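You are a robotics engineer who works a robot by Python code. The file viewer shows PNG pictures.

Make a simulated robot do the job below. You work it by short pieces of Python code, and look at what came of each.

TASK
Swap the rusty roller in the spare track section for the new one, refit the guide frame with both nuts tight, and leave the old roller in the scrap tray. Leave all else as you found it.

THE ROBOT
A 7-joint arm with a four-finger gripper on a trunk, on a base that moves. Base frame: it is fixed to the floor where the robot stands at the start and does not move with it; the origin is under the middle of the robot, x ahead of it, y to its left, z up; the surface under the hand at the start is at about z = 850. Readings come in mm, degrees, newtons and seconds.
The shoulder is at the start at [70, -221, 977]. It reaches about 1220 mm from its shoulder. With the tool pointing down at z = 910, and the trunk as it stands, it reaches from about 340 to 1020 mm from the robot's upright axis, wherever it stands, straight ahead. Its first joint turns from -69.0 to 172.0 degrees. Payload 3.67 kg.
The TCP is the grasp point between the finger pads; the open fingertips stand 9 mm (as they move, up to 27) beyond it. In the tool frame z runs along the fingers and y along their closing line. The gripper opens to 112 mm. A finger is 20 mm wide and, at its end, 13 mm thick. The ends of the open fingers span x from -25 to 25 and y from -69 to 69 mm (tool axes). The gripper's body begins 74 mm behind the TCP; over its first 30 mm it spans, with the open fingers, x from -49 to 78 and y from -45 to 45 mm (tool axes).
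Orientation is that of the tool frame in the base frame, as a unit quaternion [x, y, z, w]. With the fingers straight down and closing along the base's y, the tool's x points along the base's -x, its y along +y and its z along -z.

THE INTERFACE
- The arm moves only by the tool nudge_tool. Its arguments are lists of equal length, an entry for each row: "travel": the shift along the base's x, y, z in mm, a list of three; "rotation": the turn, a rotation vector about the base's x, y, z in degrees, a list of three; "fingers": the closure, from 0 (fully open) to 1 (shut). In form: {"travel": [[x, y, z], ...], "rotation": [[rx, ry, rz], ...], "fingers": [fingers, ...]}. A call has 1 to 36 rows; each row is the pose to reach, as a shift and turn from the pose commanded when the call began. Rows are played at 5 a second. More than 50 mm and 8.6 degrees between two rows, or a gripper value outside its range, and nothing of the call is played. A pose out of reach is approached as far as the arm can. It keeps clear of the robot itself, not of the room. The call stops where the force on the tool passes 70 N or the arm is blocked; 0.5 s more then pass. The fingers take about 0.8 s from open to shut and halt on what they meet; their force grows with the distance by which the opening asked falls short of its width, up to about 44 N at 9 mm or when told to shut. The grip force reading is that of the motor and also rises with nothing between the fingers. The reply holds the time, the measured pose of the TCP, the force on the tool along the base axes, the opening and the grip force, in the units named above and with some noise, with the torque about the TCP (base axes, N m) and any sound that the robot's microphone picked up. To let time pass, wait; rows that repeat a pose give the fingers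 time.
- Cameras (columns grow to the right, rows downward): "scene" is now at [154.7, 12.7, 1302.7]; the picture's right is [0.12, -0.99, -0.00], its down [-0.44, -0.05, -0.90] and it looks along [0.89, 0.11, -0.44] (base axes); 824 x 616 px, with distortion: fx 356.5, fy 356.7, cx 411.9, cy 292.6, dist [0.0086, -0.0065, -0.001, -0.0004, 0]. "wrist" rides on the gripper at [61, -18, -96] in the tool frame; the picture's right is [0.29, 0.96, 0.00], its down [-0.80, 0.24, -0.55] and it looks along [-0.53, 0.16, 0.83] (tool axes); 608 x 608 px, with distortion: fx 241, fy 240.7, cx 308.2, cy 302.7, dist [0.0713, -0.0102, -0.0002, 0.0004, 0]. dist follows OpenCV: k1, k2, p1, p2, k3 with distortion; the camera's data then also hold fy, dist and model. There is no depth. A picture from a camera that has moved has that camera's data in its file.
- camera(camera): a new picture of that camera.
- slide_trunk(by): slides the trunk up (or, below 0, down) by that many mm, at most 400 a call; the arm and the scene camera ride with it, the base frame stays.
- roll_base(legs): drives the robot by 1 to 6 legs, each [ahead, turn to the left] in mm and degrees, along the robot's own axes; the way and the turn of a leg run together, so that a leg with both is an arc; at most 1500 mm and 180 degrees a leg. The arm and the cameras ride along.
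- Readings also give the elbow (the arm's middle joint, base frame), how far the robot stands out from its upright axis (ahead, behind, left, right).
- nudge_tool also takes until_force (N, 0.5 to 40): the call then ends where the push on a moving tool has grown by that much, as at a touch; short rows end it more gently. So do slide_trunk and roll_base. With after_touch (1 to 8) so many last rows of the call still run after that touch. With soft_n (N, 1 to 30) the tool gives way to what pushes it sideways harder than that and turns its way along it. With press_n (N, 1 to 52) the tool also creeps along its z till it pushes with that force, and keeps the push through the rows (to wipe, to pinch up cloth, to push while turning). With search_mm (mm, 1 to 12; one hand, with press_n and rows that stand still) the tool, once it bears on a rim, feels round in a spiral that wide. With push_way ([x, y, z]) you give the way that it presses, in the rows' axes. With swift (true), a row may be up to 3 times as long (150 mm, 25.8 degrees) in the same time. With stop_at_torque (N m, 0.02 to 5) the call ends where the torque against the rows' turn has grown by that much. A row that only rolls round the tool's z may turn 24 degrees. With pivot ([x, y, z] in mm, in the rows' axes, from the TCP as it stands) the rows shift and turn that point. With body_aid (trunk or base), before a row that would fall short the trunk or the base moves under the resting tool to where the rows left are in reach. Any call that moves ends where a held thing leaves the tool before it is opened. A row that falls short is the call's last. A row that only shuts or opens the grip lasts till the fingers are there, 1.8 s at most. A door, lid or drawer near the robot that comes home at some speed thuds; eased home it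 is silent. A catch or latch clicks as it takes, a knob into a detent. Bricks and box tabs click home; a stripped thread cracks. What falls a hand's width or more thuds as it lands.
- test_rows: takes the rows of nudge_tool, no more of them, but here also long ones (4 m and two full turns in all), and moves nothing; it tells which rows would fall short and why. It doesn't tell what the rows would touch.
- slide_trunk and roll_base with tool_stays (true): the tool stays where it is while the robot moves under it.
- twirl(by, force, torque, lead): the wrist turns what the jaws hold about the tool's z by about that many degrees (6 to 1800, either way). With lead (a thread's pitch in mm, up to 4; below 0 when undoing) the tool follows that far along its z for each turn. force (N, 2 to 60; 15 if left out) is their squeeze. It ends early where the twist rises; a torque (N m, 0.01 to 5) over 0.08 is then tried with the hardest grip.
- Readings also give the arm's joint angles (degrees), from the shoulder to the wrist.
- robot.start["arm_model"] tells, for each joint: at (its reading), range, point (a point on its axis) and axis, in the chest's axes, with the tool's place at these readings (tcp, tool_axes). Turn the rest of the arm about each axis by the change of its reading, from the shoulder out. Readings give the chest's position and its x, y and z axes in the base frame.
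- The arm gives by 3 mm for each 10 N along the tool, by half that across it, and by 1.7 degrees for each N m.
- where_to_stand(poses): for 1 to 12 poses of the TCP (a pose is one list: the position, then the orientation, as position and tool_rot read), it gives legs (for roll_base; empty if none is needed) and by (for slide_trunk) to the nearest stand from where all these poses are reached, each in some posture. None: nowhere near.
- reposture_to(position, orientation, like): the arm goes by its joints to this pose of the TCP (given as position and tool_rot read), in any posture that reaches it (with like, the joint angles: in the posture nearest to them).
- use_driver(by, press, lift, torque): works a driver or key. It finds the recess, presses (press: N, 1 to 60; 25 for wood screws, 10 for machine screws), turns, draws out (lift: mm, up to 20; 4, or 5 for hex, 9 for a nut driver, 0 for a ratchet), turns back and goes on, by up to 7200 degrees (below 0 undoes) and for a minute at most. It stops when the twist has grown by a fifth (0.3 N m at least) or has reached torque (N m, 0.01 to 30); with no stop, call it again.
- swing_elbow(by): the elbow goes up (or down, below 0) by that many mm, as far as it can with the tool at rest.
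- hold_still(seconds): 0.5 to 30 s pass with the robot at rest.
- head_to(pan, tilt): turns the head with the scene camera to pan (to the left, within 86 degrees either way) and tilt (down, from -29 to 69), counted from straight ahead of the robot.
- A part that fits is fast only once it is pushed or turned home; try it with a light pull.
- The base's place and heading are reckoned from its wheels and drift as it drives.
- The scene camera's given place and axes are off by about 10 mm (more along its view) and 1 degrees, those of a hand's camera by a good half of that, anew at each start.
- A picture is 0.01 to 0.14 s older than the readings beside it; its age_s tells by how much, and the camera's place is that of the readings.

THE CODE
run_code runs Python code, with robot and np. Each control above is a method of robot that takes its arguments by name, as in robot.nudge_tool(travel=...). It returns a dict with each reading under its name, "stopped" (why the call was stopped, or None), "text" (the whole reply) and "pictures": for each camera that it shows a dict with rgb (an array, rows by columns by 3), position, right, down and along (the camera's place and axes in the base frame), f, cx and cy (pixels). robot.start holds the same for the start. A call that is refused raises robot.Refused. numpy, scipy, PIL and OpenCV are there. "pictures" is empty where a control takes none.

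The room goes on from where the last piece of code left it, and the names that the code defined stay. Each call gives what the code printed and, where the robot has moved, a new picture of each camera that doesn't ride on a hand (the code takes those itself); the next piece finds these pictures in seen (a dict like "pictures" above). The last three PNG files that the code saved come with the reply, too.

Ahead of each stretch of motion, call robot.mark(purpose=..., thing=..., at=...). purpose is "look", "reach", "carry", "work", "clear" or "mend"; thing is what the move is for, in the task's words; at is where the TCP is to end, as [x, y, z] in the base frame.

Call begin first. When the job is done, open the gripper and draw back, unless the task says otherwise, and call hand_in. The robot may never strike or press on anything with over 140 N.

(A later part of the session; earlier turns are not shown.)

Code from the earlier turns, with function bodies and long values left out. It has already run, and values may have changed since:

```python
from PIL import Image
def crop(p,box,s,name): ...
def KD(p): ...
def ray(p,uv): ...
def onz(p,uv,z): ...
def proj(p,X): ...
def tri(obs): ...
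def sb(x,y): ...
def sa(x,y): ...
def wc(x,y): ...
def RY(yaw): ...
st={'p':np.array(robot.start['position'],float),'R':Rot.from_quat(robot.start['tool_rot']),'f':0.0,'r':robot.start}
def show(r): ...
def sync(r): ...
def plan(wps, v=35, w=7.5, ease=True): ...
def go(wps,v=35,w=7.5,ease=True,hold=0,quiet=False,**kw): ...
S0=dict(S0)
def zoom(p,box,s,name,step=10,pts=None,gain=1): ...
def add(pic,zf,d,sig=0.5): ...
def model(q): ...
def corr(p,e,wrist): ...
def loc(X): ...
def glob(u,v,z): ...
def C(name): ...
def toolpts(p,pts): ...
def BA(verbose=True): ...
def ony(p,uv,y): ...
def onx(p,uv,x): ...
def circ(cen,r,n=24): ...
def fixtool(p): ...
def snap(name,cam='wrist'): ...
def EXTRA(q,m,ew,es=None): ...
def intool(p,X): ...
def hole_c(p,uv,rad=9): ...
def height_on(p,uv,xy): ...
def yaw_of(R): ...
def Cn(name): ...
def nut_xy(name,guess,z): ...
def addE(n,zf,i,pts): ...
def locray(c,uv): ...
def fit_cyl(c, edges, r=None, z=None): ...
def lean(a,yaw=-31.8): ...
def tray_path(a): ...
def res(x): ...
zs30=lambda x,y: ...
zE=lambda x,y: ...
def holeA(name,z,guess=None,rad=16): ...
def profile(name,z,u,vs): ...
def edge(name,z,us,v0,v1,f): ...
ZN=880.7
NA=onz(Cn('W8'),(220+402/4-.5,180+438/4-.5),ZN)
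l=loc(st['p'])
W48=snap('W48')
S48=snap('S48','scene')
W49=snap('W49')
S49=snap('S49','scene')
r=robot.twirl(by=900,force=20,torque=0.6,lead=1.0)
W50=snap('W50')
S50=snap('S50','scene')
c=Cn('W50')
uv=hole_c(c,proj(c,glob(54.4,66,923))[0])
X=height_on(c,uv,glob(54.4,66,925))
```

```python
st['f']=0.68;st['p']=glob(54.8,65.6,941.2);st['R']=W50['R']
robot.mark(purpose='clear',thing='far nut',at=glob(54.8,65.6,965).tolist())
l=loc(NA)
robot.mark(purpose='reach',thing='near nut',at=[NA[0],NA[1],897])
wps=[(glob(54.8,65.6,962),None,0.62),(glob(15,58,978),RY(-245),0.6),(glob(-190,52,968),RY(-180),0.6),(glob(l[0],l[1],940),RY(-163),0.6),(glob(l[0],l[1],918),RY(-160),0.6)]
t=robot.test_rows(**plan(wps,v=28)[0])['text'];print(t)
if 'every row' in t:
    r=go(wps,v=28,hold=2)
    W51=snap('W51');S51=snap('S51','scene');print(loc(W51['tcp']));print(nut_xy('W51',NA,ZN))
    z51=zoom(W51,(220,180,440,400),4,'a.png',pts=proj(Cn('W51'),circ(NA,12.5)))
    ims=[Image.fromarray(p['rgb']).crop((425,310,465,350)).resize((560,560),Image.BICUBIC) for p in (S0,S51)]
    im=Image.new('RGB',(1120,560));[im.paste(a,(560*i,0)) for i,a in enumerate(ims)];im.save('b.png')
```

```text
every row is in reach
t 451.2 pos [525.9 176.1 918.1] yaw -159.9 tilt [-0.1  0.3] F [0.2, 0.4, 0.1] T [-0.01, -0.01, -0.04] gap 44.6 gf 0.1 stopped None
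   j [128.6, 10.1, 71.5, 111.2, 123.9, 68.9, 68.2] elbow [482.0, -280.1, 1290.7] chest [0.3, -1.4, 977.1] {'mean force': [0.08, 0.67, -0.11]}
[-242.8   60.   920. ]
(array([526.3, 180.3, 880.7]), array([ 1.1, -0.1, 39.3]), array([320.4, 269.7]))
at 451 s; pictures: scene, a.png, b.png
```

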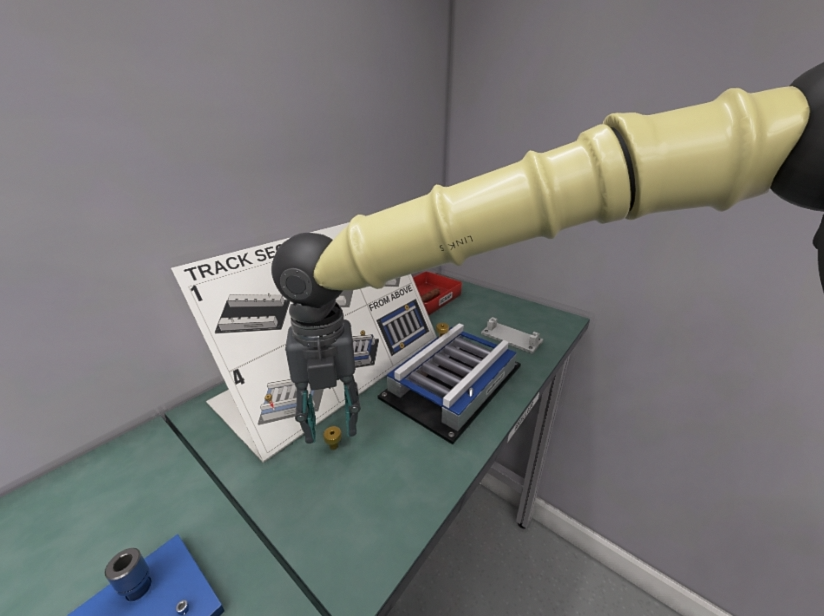

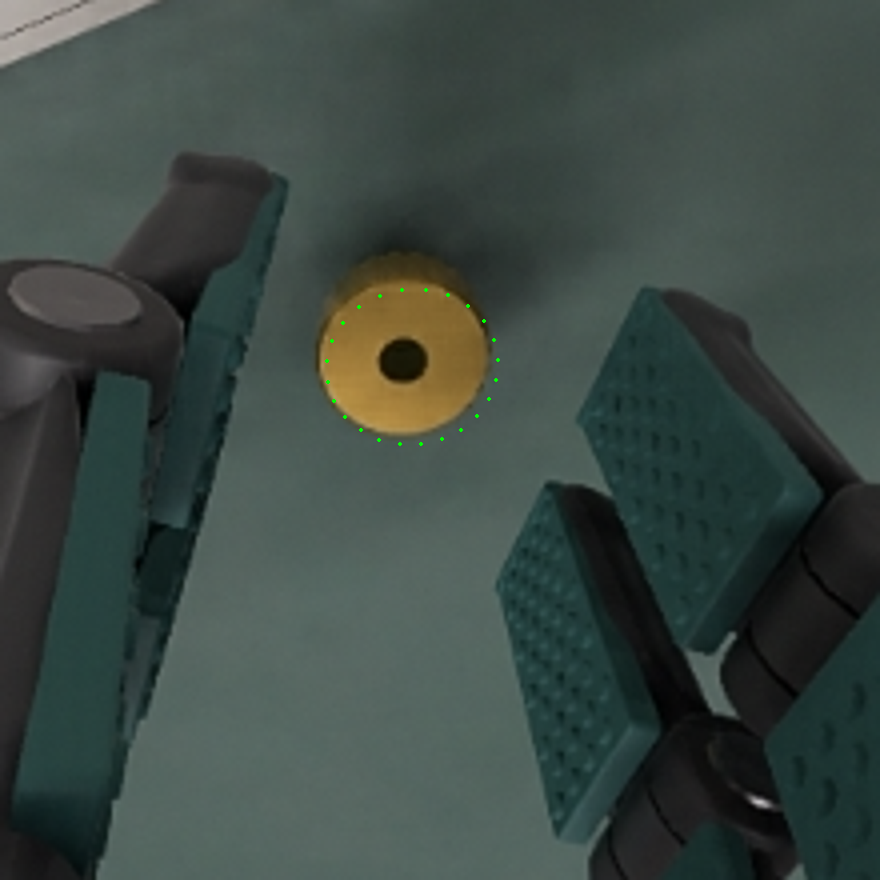

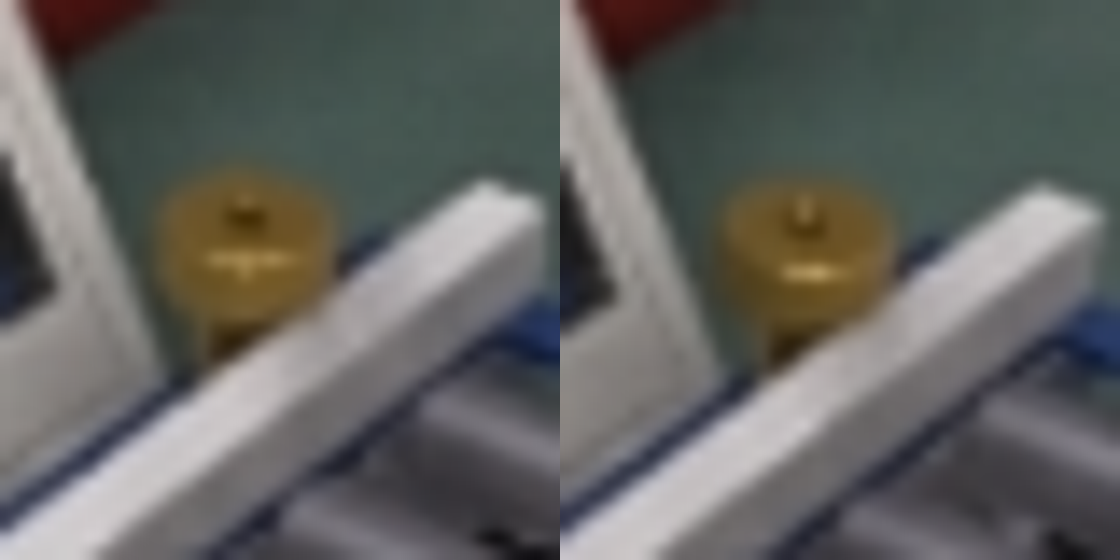

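```python
p=st['p'].copy();p[2]=897.0
r=go([(p,RY(-160),0.70)],v=7,until_force=5)
W52=snap('W52');o=nut_xy('W52',W52['tcp']-[0,0,16.3],W52['tcp'][2]-16.3);print(loc(W52['tcp']),o)
dx,dy=o[1][0]-1.0,o[1][1]+0.7;print(dx,dy)
if not r['stopped'] and max(abs(dx),abs(dy))<2:
    d=(st['R'].apply([dx,dy,0])*0.8).tolist()
    r=robot.nudge_tool(travel=[d]*5,rotation=[[0,0,0]]*5,fingers=[0.73,0.77,0.82,1,1]);st['f']=1;st['r']=r;show(r);st['p']=st['p']+d
    W53=snap('W53');print(nut_xy('W53',W53['tcp']-[0,0,16.3],W53['tcp'][2]-16.3))
    zoom(W53,(260,220,380,340),8,'a.png',gain=1.3)
```

```text
t 452.9 pos [525.  177.9 896.7] yaw -160.1 tilt [0. 0.] F [0.0, -0.9, -0.4] T [0.0, 0.02, 0.0] gap 33.5 gf 0.0 stopped None
   j [127.7, 9.3, 70.3, 111.8, 122.6, 67.3, 69.1] elbow [486.0, -271.8, 1287.7] chest [0.5, -1.4, 977.1] {}
[-242.2   60.7  897.8] (array([527.8, 180.6, 881.5]), array([ 1.9, -0.1, 16.3]), array([322.8, 288.5]))
0.8858160700339952 0.6202931759434511
t 454.5 pos [525.4 177.7 897. ] yaw -160.1 tilt [-0.1  0.1] F [-0.1, 0.6, -0.1] T [0.06, -0.02, -0.02] gap 23.0 gf 42.4 stopped None
   j [127.7, 9.5, 70.3, 111.8, 122.6, 67.3, 69.0] elbow [486.1, -273.6, 1286.4] chest [0.5, -1.4, 977.1] {'mean force': [-0.05, 0.3, 0.3]}
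(array([526.8, 179.8, 881.8]), array([ 1.5, -0.7, 16.3]), array([321.4, 288.8]))
at 455 s; pictures: scene, a.png
```

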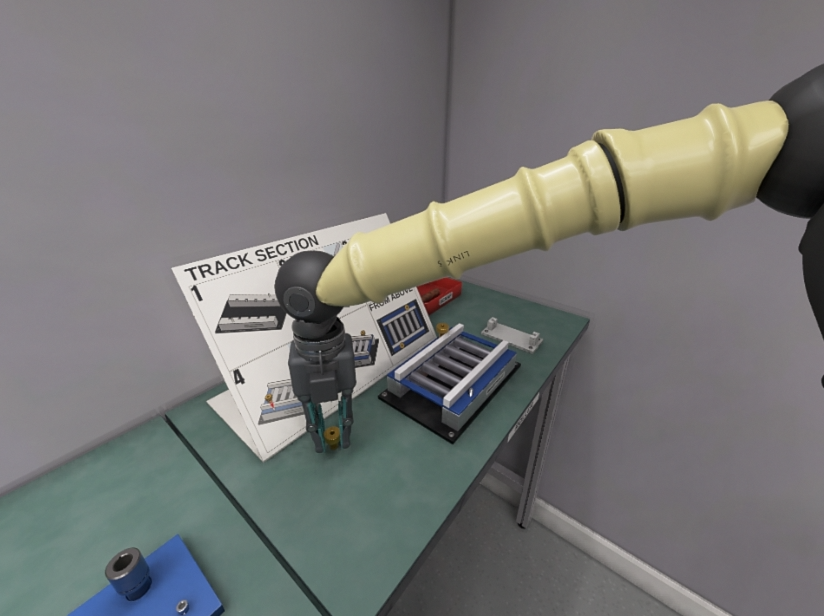

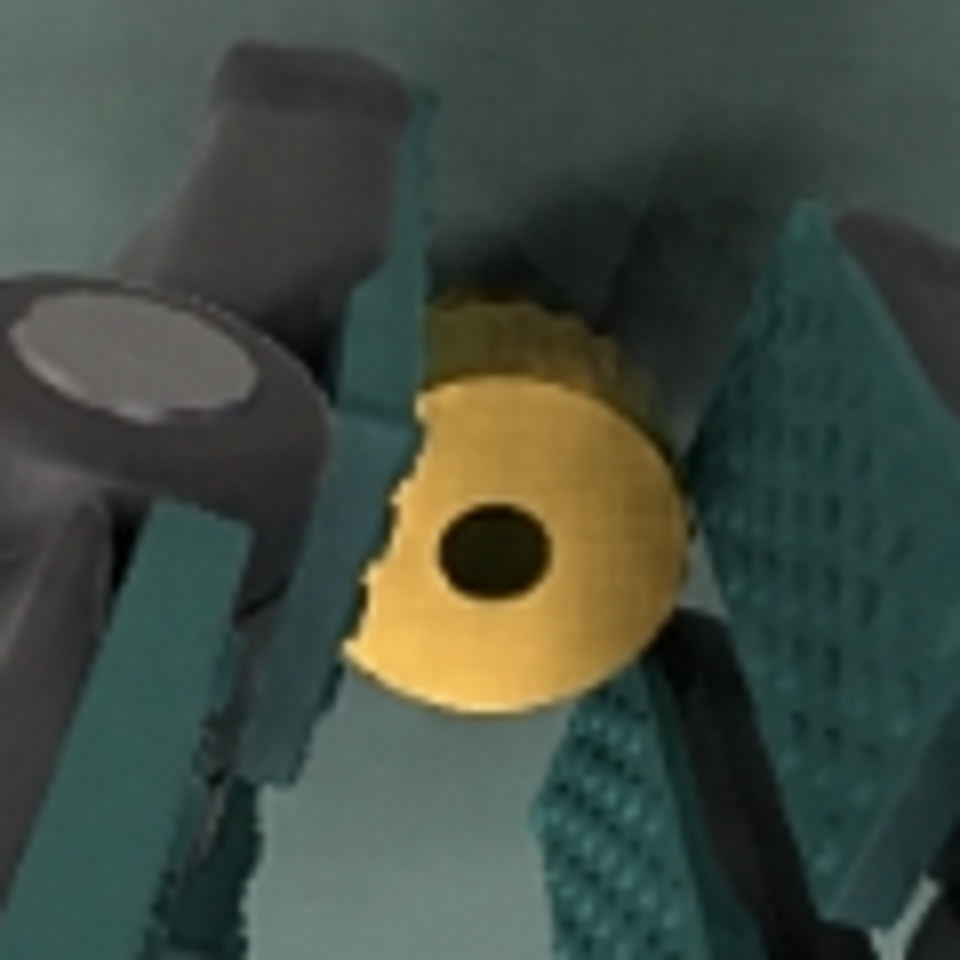

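```python
robot.mark(purpose='carry',thing='near nut',at=glob(-54.9,-66.1,944).tolist())
l=loc(st['p'])
wps=[(glob(l[0],l[1],925),None,1),(glob(-200,28,972),RY(-135),1),(glob(-75,-55,980),RY(-68),1),(glob(-54.9,-66.1,974),RY(-55),1),(glob(-54.9,-66.1,968),RY(-55),1)]
r=go(wps,v=26,hold=2)
W54=snap('W54');S54=snap('S54','scene');print(loc(W54['tcp']))
z54=zoom(W54,(275,220,375,330),10,'a.png',gain=1.3,pts=proj(Cn('W54'),circ(glob(-54.9,-66.1,905),2,8)))
zoom(S54,(448,355,498,405),16,'b.png')
```

```text
t 458.8 pos [618.5 -26.8 968.6] yaw -54.8 tilt [-0.3  0. ] F [0.1, 0.3, 0.0] T [-0.03, 0.01, -0.02] gap 23.0 gf 42.3 stopped None
   j [115.2, 34.6, 85.3, 112.1, 113.0, 91.4, -48.3] elbow [479.0, -485.7, 1162.7] chest [0.3, 0.6, 976.6] {'mean force': [-0.05, -0.04, -0.6]}
[-56.5 -66.7 968.2]
at 459 s; pictures: scene, a.png, b.png
```

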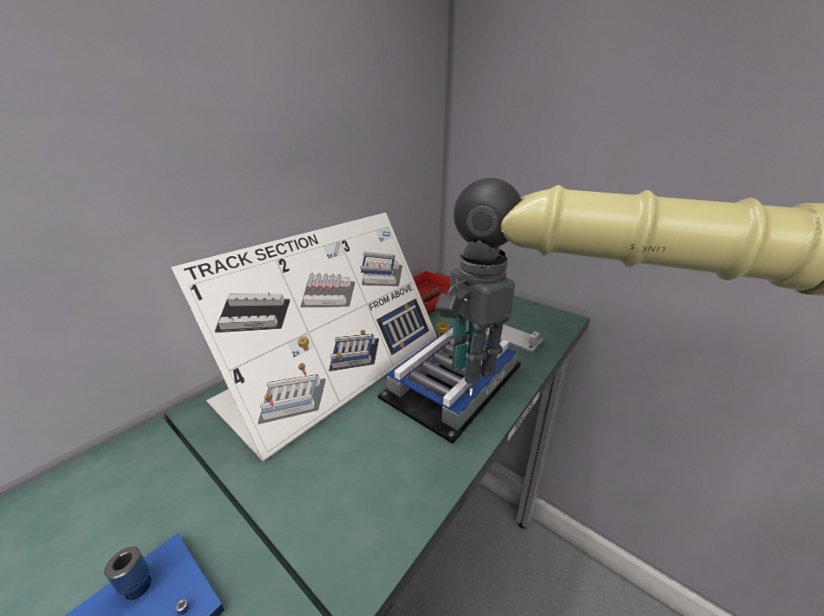

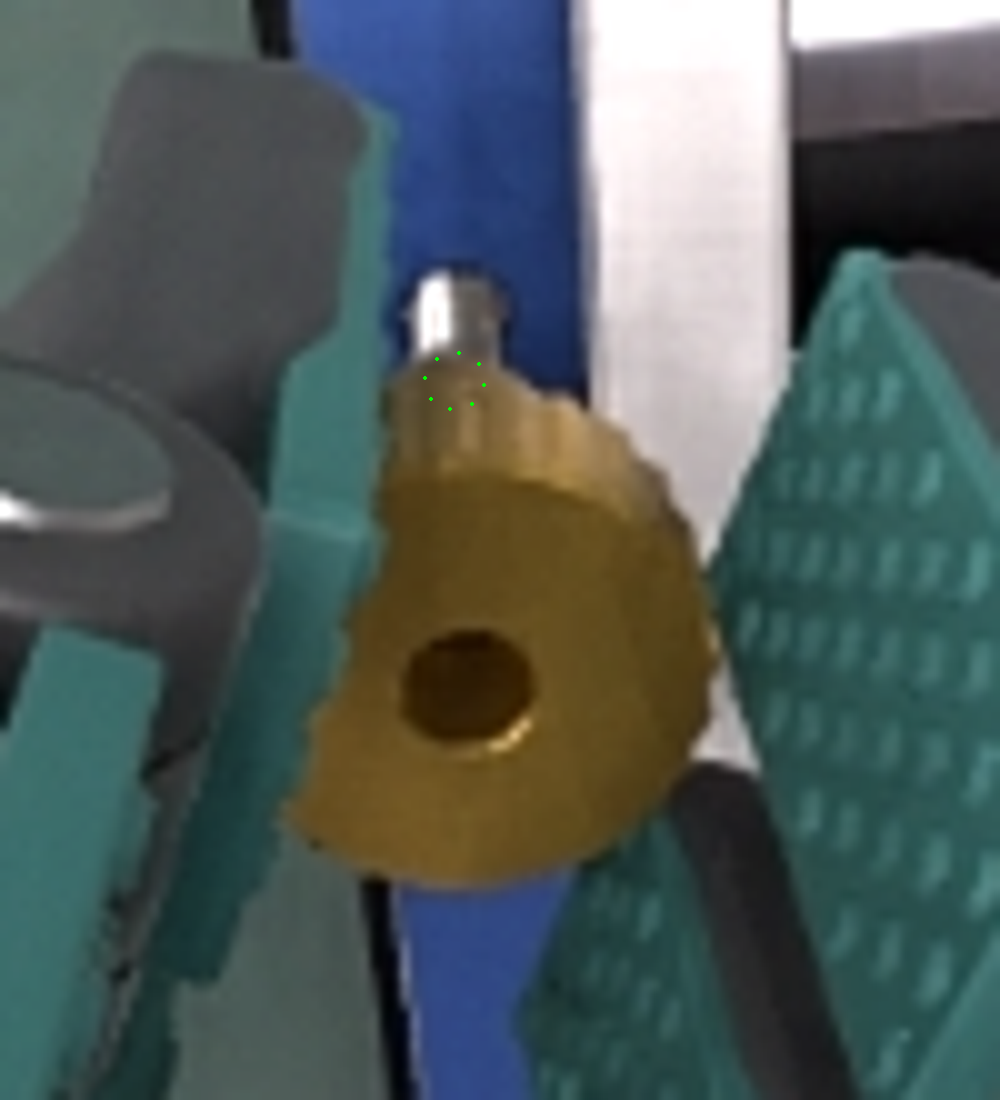

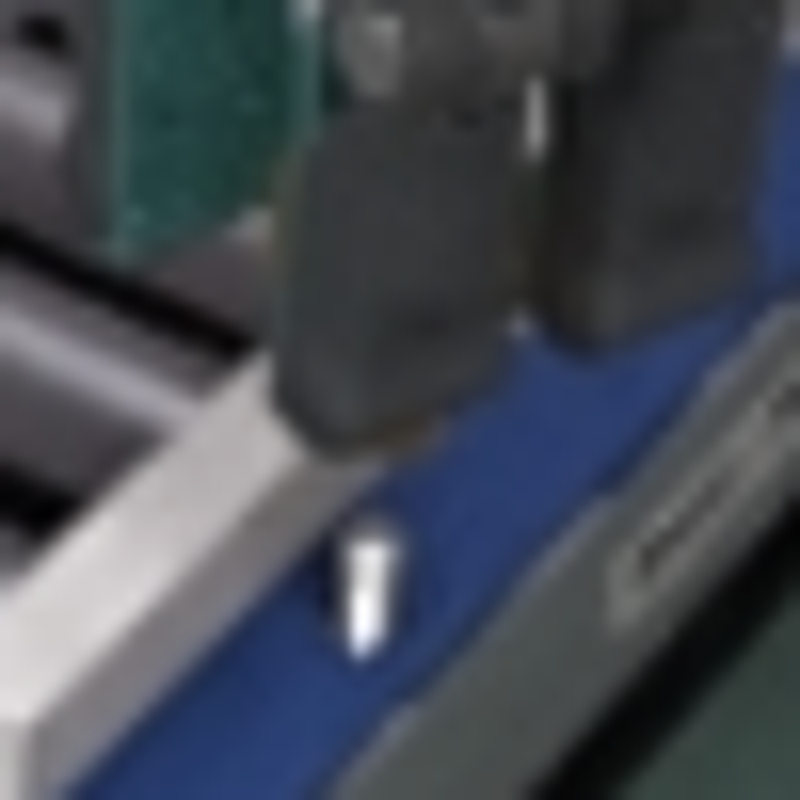

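```python
c=Cn('W54');X=onz(c,z54(456,313),891.7);t=intool(W54,X);print(loc(X),t)
d=st['R'].apply([t[0]-0.5,t[1]+0.3,0]);print(d)
p=st['p']+d
r=go([([p[0],p[1],958],None,1),([p[0],p[1],938],None,1)],v=3,until_force=6,ease=False)
W55=snap('W55');S55=snap('S55','scene');print(loc(W55['tcp']),nut_xy('W55',W55['tcp']-[0,0,16.5],W55['tcp'][2]-16.5))
zoom(W55,(275,220,375,330),9,'a.png',gain=1.3)
zoom(S55,(448,355,498,405),16,'b.png')
```

```text
[-54.4 -65.5 891.7] [-1.4  2.  76.5]
[ 3.  -0.2  0. ]
t: 461.2
position: [619.5, -27.3, 945.1]
tool_rot: [0.46, 0.888, -0.004, -0.002]
force: [-3.9, -3.9, 0.5]
wrist_torque: [-0.03, 0.02, -0.04]
finger_gap: 23.0
grasp_force: 41.4
joint angles: [114.1, 34.5, 84.1, 112.8, 111.5, 90.1, -48.1]
elbow: [484.6, -483.1, 1155.9]
joints allow a turn about the tool's z of: [260.0, -130.0]
trunk travel left (down, up): [-425.0, 415.0]
robot x, y, heading: [-1.1, -1.7, 0.3]
stands out: [672.0, 280.0, 300.0, 566.0]
chest position: [-0.1, 0.4, 976.6]
chest axes: [[1.0, -0.0001, 0.0001], [0.0001, 1.0, 0.0006], [-0.0001, -0.0006, 1.0]]
head pan, tilt: [7.1, 26.3]
stopped in row 10: the force on the tool changed by as much as was asked; the commanded pose now lies on the row's line, as far along as the tool got
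t 461.2 pos [619.5 -27.3 945.1] yaw -54.8 tilt [-0.4 -0.3] F [-3.9, -3.9, 0.5] T [-0.03, 0.02, -0.04] gap 23.0 gf 41.4 stopped stopped in row 10: the force on the tool changed by as much as was asked; the commanded pose now lies on the row's line, as far along as the tool got
   j [114.1, 34.5, 84.1, 112.8, 111.5, 90.1, -48.1] elbow [484.6, -483.1, 1155.9] chest [-0.1, 0.4, 976.6] {}
[-54.7 -66.  946.3] (array([617. , -25.9, 929.8]), array([ 1.7, -1. , 16.5]), array([320.9, 288.1]))
at 461 s; pictures: scene, a.png, b.png
```

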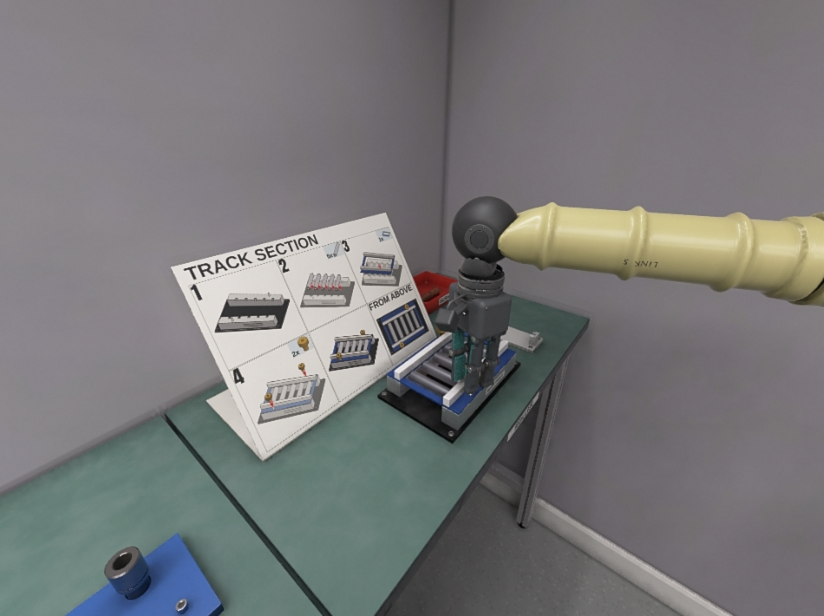

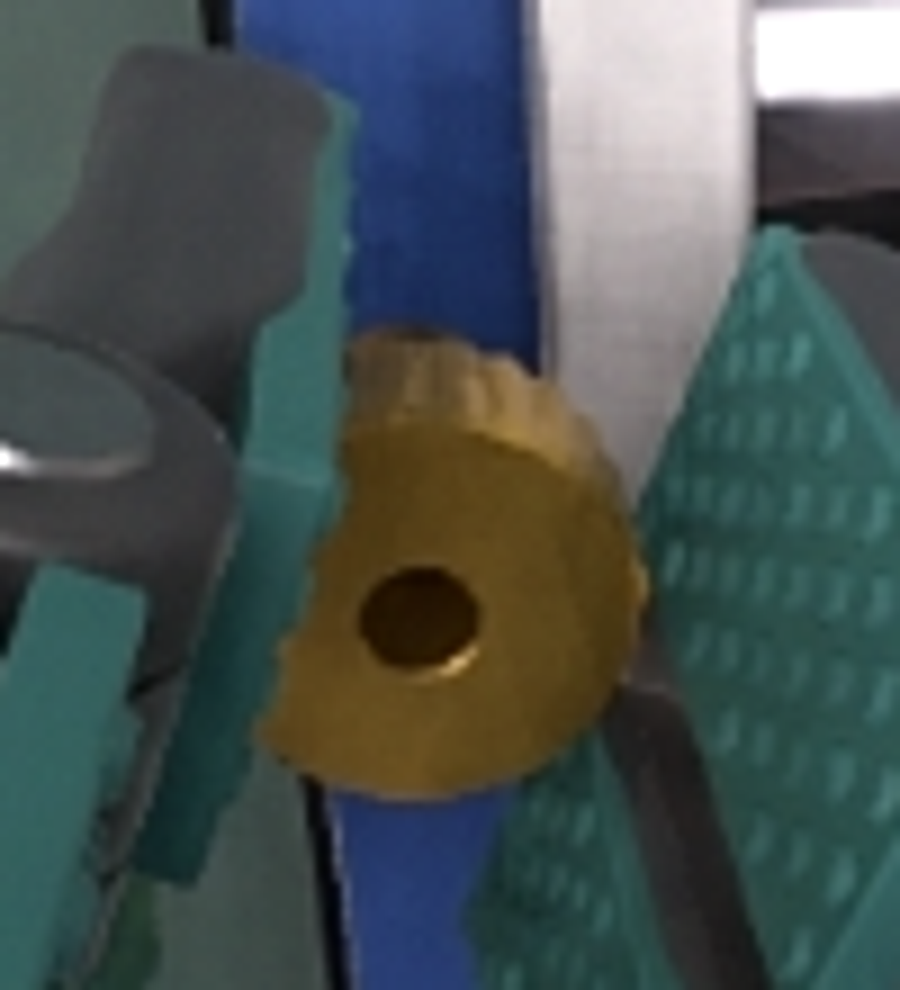

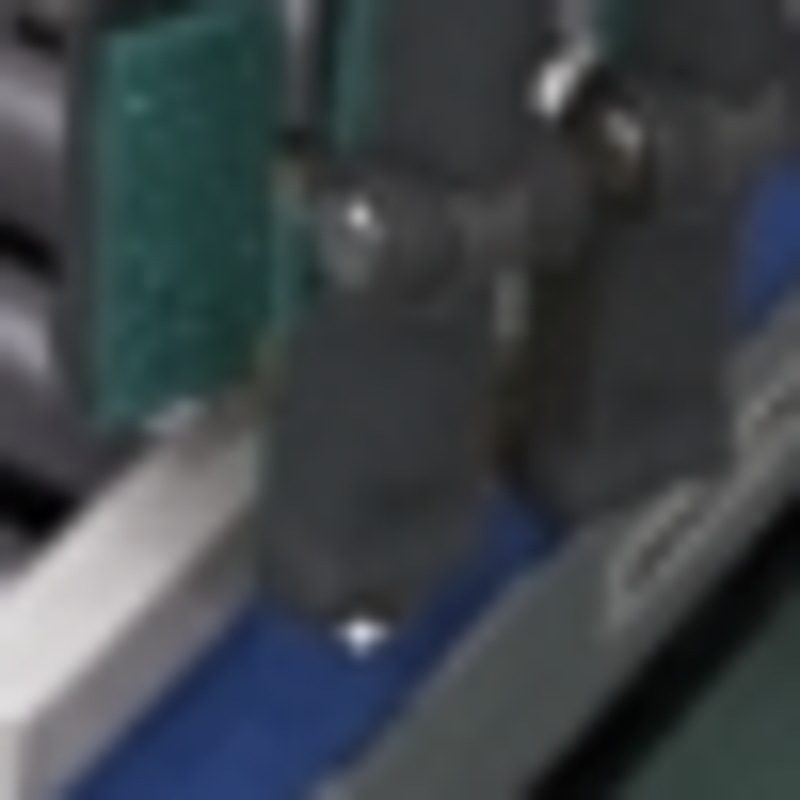

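```python
p=st['p']+[-0.9,-0.8,0]
r=go([(p,RY(-54.8),1),([p[0],p[1],939],None,1)],v=1.5,until_force=5,ease=False)
W56=snap('W56');print(loc(W56['tcp']),nut_xy('W56',W56['tcp']-[0,0,16.5],W56['tcp'][2]-16.5))
```

```text
t: 462.8
position: [619.4, -27.5, 945.1]
tool_rot: [0.46, 0.888, 0.0, -0.003]
force: [-4.7, -0.7, 0.4]
wrist_torque: [-0.02, 0.21, -0.06]
finger_gap: 23.0
grasp_force: 41.7
joint angles: [114.1, 34.8, 84.1, 113.0, 111.4, 89.7, -48.1]
elbow: [480.6, -486.3, 1155.9]
joints allow a turn about the tool's z of: [260.0, -130.0]
trunk travel left (down, up): [-425.0, 415.0]
robot x, y, heading: [-1.1, -1.7, 0.3]
stands out: [671.0, 280.0, 300.0, 568.0]
chest position: [-0.1, 0.6, 976.6]
chest axes: [[1.0, 0.0001, 0.0001], [-0.0001, 1.0, 0.0004], [-0.0001, -0.0004, 1.0]]
head pan, tilt: [7.1, 26.3]
stopped in row 5: the force on the tool changed by as much as was asked; the commanded pose now lies on the row's line, as far along as the tool got
t 462.8 pos [619.4 -27.5 945.1] yaw -54.8 tilt [-0.3  0.2] F [-4.7, -0.7, 0.4] T [-0.02, 0.21, -0.06] gap 23.0 gf 41.7 stopped stopped in row 5: the force on the tool changed by as much as was asked; the commanded pose now lies on the row's line, as far along as the tool got
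   j [114.1, 34.8, 84.1, 113.0, 111.4, 89.7, -48.1] elbow [480.6, -486.3, 1155.9] chest [-0.1, 0.6, 976.6] {}
[-53.9 -66.9 944.3] (array([617.4, -27. , 927.8]), array([ 1.6, -0.9, 16.5]), array([321.1, 288.4]))
at 463 s; pictures: scene
```

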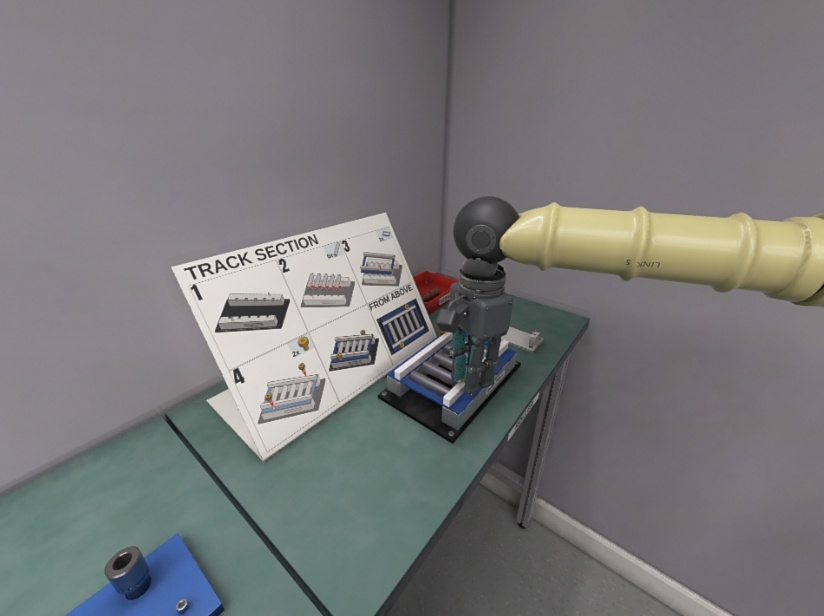

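```python
r=robot.nudge_tool(travel=[[-1.1,-0.1,-0.4]]*3,rotation=[[0,0,0]]*3,fingers=[1,1,1]);st['r']=r;show(r)
```

```text
t 463.4 pos [619.4 -27.5 945.1] yaw -54.8 tilt [-0.3  0.2] F [-0.5, 0.2, 0.4] T [-0.07, 0.19, 0.0] gap 23.0 gf 41.3 stopped None
   j [114.1, 34.8, 84.1, 113.1, 111.4, 89.7, -48.0] elbow [480.5, -485.2, 1157.5] chest [0.2, 0.7, 976.6] {'mean force': [-0.7, 0.79, 0.61]}
at 463 s; pictures: scene
```

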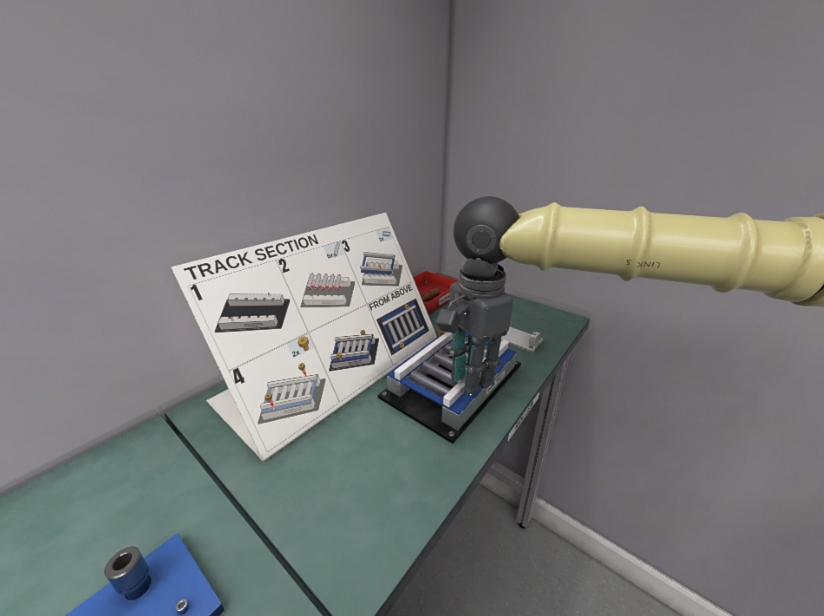

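```python
robot.mark(purpose='work',thing='near nut',at=glob(-54.9,-66.1,940).tolist())
r=robot.twirl(by=1800,force=20,torque=0.6,lead=1.0)
print(r['text']);sync(r);show(r)
W57=snap('W57');S57=snap('S57','scene');print(loc(W57['tcp']))
c=Cn('W57');uv=hole_c(c,proj(c,glob(-54.9,-66.1,924))[0]);X=height_on(c,uv,glob(-54.9,-66.1,925));print(loc(X),intool(W57,X))
zoom(W57,(220,180,440,400),4,'a.png',gain=1.3)
zoom(S57,(448,355,498,405),16,'b.png')
```

```text
t: 527.1
position: [619.0, -26.8, 941.7]
tool_rot: [-0.527, 0.85, 0.002, 0.011]
force: [0.5, 0.6, 0.4]
mean force: [-0.31, -0.42, -0.39]
wrist_torque: [-0.06, -0.04, 0.02]
finger_gap: 35.9
grasp_force: 0.0
joint angles: [154.9, 10.6, 32.4, 113.9, 152.2, 51.4, 161.0]
elbow: [314.9, -299.0, 1428.9]
trunk travel left (down, up): [-424.0, 416.0]
robot x, y, heading: [-1.1, -1.8, 0.3]
stands out: [684.0, 280.0, 300.0, 381.0]
chest position: [0.1, 0.7, 976.5]
chest axes: [[1.0, 0.0, -0.0001], [0.0, 1.0, 0.0003], [0.0001, -0.0003, 1.0]]
head pan, tilt: [7.1, 26.3]
fingers rolled: 1320.0
strokes: 8
t 527.1 pos [619.  -26.8 941.7] yaw 63.6 tilt [0.9 0.9] F [0.5, 0.6, 0.4] T [-0.06, -0.04, 0.02] gap 35.9 gf 0.0 stopped None
   j [154.9, 10.6, 32.4, 113.9, 152.2, 51.4, 161.0] elbow [314.9, -299.0, 1428.9] chest [0.1, 0.7, 976.5] {'mean force': [-0.31, -0.42, -0.39]}
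[-53.8 -65.7 941.9]
[-53.8 -65.5 921.5] [ 0.3  0.1 20.4]
at 527 s; pictures: scene, a.png, b.png
```

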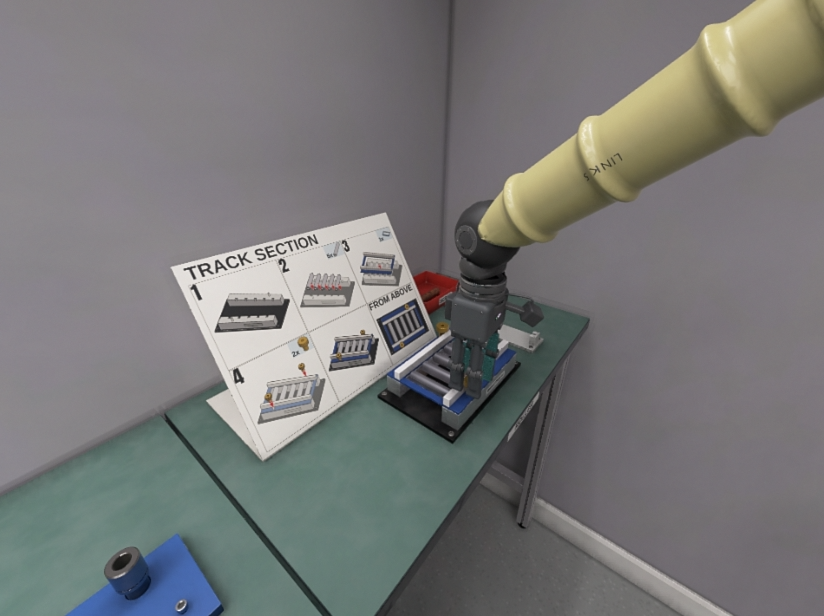

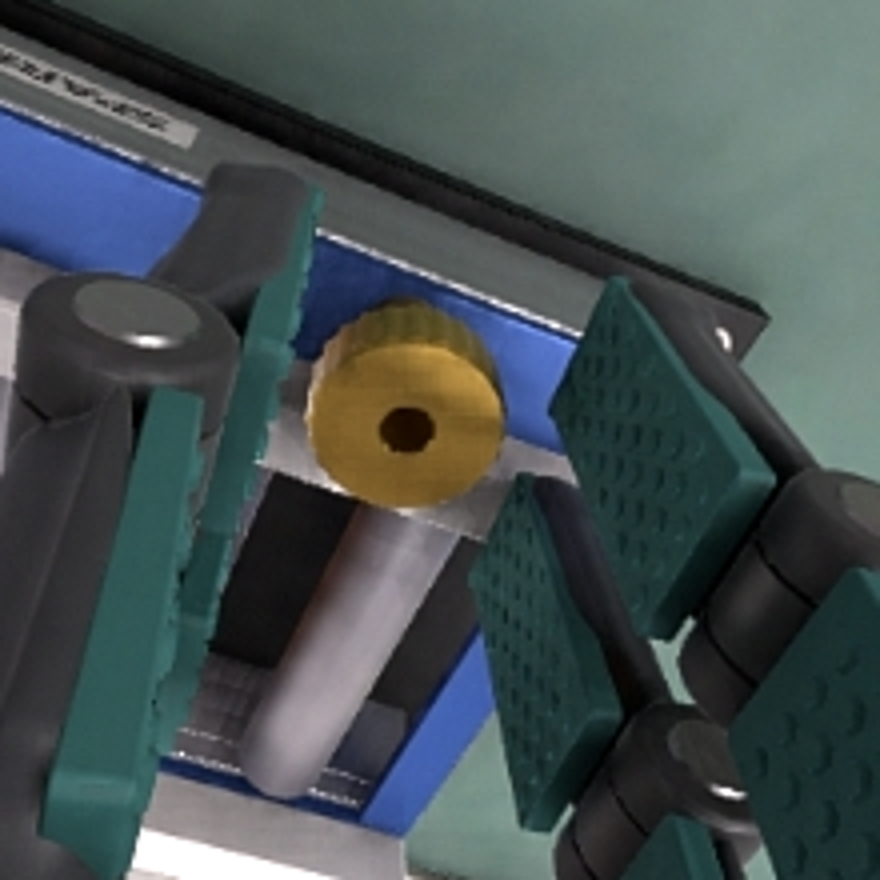

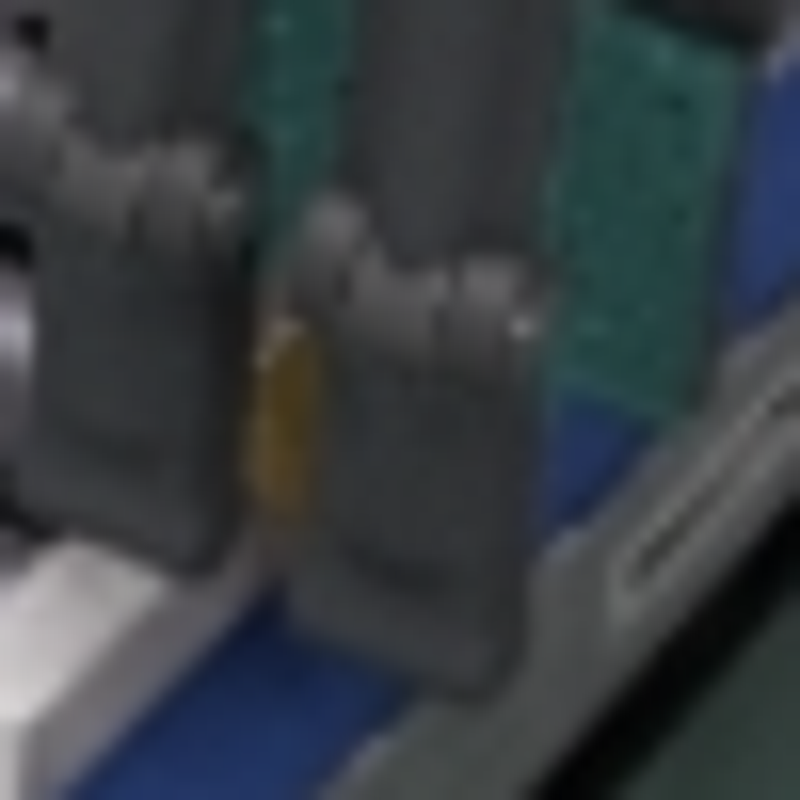

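```python
r=robot.twirl(by=900,force=20,torque=0.6,lead=1.0)
print(r['text']);sync(r);show(r)
W58=snap('W58');S58=snap('S58','scene');print(loc(W58['tcp']))
c=Cn('W58');uv=hole_c(c,proj(c,glob(-54.9,-66.1,923))[0]);X=height_on(c,uv,glob(-54.9,-66.1,925));print(loc(X),intool(W58,X))
zoom(W58,(220,180,440,400),4,'a.png',gain=1.3)
zoom(S58,(448,355,498,405),16,'b.png')
```

```text
t: 557.7
position: [619.0, -28.6, 942.3]
tool_rot: [0.979, 0.206, 0.009, -0.003]
force: [-0.5, -0.2, 0.1]
mean force: [0.13, 0.08, 0.19]
wrist_torque: [-0.02, 0.02, 0.0]
finger_gap: 34.4
grasp_force: 0.0
joint angles: [135.2, 28.9, 58.5, 113.8, 123.9, 70.6, 44.5]
elbow: [414.5, -445.2, 1297.7]
trunk travel left (down, up): [-425.0, 415.0]
robot x, y, heading: [-1.1, -1.8, 0.3]
stands out: [691.0, 280.0, 300.0, 537.0]
chest position: [0.2, 0.6, 976.5]
chest axes: [[1.0, 0.0, -0.0002], [0.0, 1.0, 0.0003], [0.0002, -0.0003, 1.0]]
head pan, tilt: [7.1, 26.3]
fingers rolled: 209.0
strokes: 4
stopped: it turns too hard, or the strokes slip, at about 0.49 N m
t 557.7 pos [619.  -28.6 942.3] yaw -156.2 tilt [0.9 0.6] F [-0.5, -0.2, 0.1] T [-0.02, 0.02, 0.0] gap 34.4 gf 0.0 stopped it turns too hard, or the strokes slip, at about 0.49 N m
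   j [135.2, 28.9, 58.5, 113.8, 123.9, 70.6, 44.5] elbow [414.5, -445.2, 1297.7] chest [0.2, 0.6, 976.5] {'mean force': [0.13, 0.08, 0.19]}
[-54.5 -64.5 942.1]
[-55.4 -66.  919. ] [-2.2  0.2 23. ]
at 558 s; pictures: scene, a.png, b.png
```

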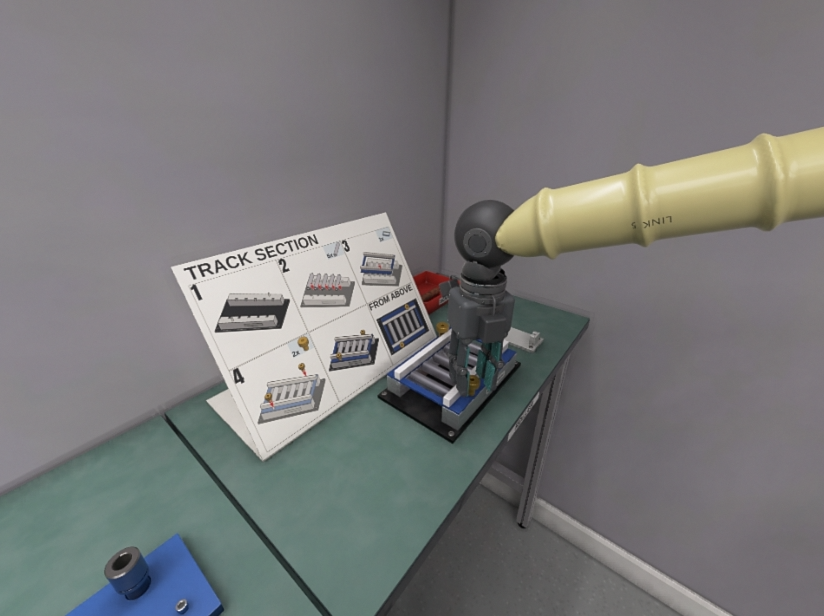

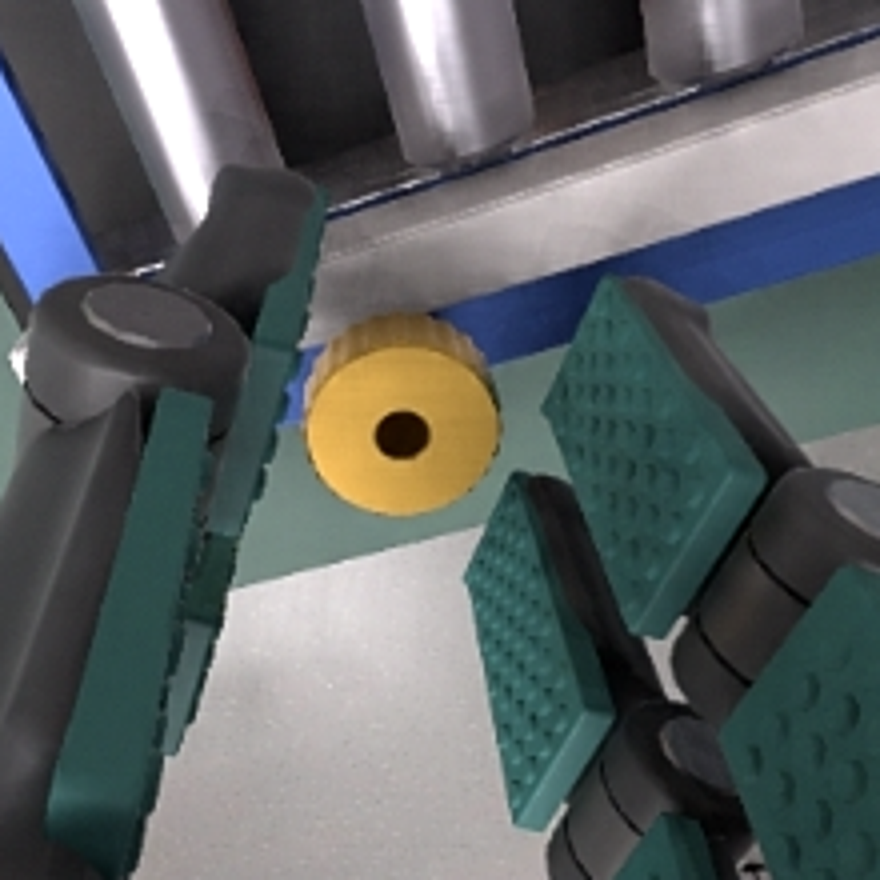

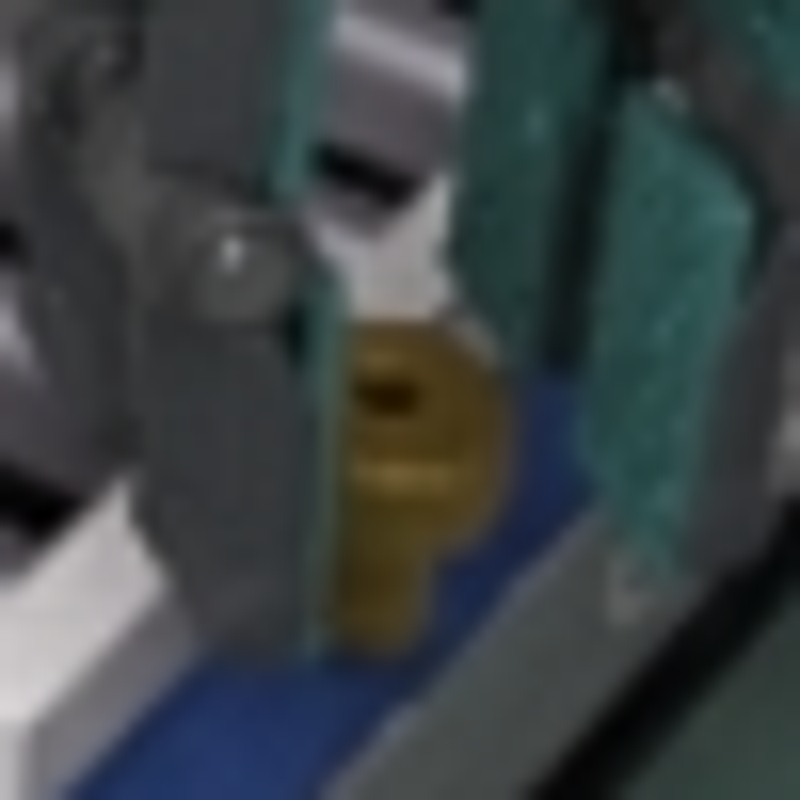

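```python
st['f']=0.69;st['p']=glob(-54.2,-66,942.2);st['R']=W58['R']
robot.mark(purpose='clear',thing='near nut',at=glob(-54.2,-66,962).tolist())
robot.mark(purpose='reach',thing='far nut',at=glob(54.4,66,939.5).tolist())
wps=[(glob(-54.2,-66,960),None,0.63),(glob(0,0,972),RY(-145),0.62),(glob(52,63,966),RY(-135),0.62),(glob(54.4,66,956),RY(-135),0.64)]
r=go(wps,v=22,hold=1)
W59=snap('W59');o=nut_xy('W59',glob(54.4,66,923),922.7);print(loc(W59['tcp']),o)
dx,dy=o[1][0]-0.6,o[1][1]+0.4;print(dx,dy)
zoom(W59,(220,180,440,400),4,'a.png',gain=1.2)
if max(abs(dx),abs(dy))<4:
    p=st['p']+st['R'].apply([dx,dy,0]);p[2]=939.3
    r=go([(p+[0,0,8],None,0.67),(p,None,0.69)],v=6,until_force=5)
    W60=snap('W60');print(loc(W60['tcp']),nut_xy('W60',glob(54.4,66,923),922.7))
    zoom(W60,(220,180,440,400),4,'b.png',gain=1.2)
```

```text
t 560.4 pos [782.3  27.5 954.5] yaw -135.2 tilt [ 0.1 -0.2] F [-0.1, 0.0, -0.3] T [0.0, 0.01, 0.0] gap 40.0 gf 0.0 stopped None
   j [124.0, 18.2, 63.1, 86.1, 123.5, 79.6, 12.2] elbow [495.3, -350.7, 1245.7] chest [0.2, 0.6, 976.5] {}
[ 56.2  67.  956.6] (array([781.6,  28.1, 922.7]), array([-1. , -1.3, 33.9]), array([317.7, 276.5]))
-1.5541484702301052 -0.8783084353112461
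t 561.6 pos [780.   26.7 938.8] yaw -135.2 tilt [ 0.1 -0.2] F [-0.2, -0.4, -0.6] T [0.01, 0.0, 0.01] gap 35.2 gf 0.0 stopped None
   j [123.4, 18.5, 62.6, 87.4, 122.8, 78.3, 12.9] elbow [499.2, -356.7, 1237.8] chest [0.2, 0.7, 976.5] {}
[ 53.7  65.4 939.4] (array([781.3,  29.4, 922.7]), array([ 1.7, -0.3, 16.7]), array([322.3, 288.3]))
at 562 s; pictures: scene, a.png, b.png
```

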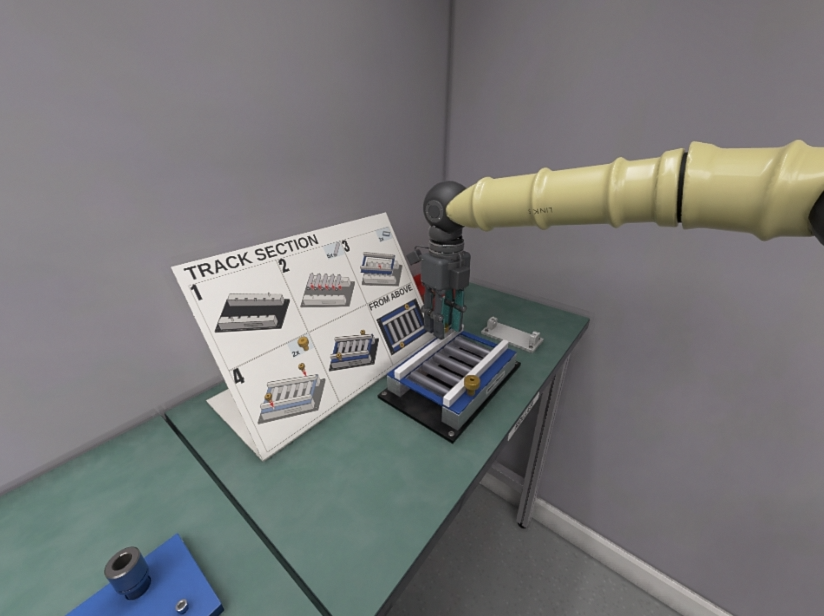

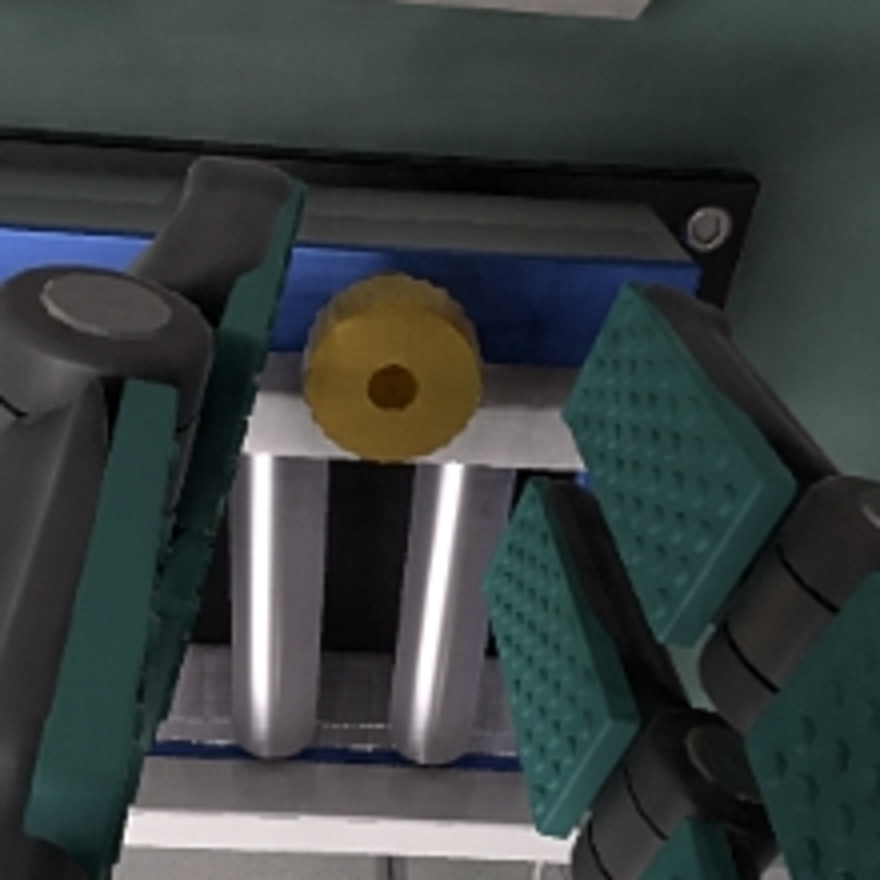

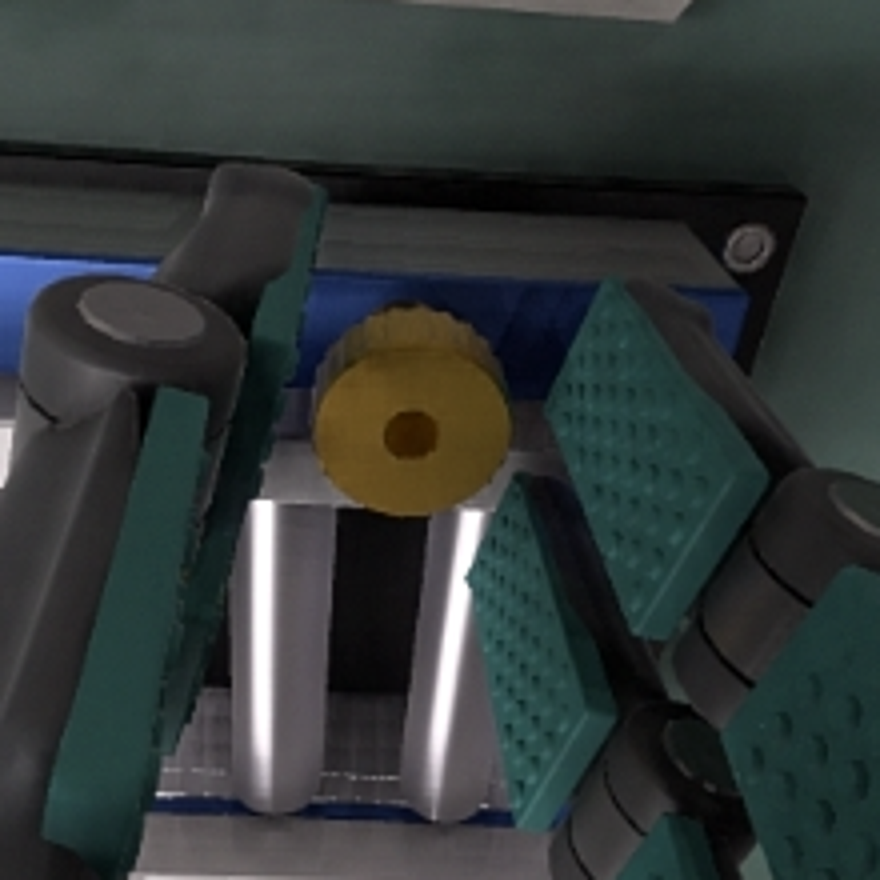

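```python
robot.mark(purpose='work',thing='far nut',at=glob(54.4,66,939.3).tolist())
r=robot.twirl(by=90,force=44,torque=0.5,lead=1.0)
print(r['text']);sync(r);show(r)
W61=snap('W61');print(loc(W61['tcp']))
zoom(W61,(220,180,440,400),4,'a.png',gain=1.2)
```

```text
t: 576.4
position: [780.9, 26.3, 939.2]
tool_rot: [0.964, 0.264, 0.0, -0.002]
force: [-0.3, -0.6, 0.1]
mean force: [-0.17, 0.11, 0.21]
wrist_torque: [0.03, 0.0, -0.01]
finger_gap: 36.2
grasp_force: 0.1
joint angles: [124.3, 18.0, 61.0, 87.1, 124.4, 77.2, 26.1]
elbow: [495.2, -352.8, 1245.6]
trunk travel left (down, up): [-425.0, 415.0]
robot x, y, heading: [-1.1, -1.8, 0.3]
stands out: [847.0, 280.0, 300.0, 445.0]
chest position: [0.2, 0.7, 976.5]
chest axes: [[1.0, 0.0, -0.0002], [0.0, 1.0, 0.0003], [0.0002, -0.0003, 1.0]]
head pan, tilt: [7.1, 26.3]
fingers rolled: 56.0
strokes: 2
stopped: the twist at the wrist rose to the torque asked for
t 576.4 pos [780.9  26.3 939.2] yaw -149.4 tilt [-0.1  0.2] F [-0.3, -0.6, 0.1] T [0.03, 0.0, -0.01] gap 36.2 gf 0.1 stopped the twist at the wrist rose to the torque asked for
   j [124.3, 18.0, 61.0, 87.1, 124.4, 77.2, 26.1] elbow [495.2, -352.8, 1245.6] chest [0.2, 0.7, 976.5] {'mean force': [-0.17, 0.11, 0.21]}
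[ 55.1  67.  938.9]
at 576 s; pictures: scene, a.png
```

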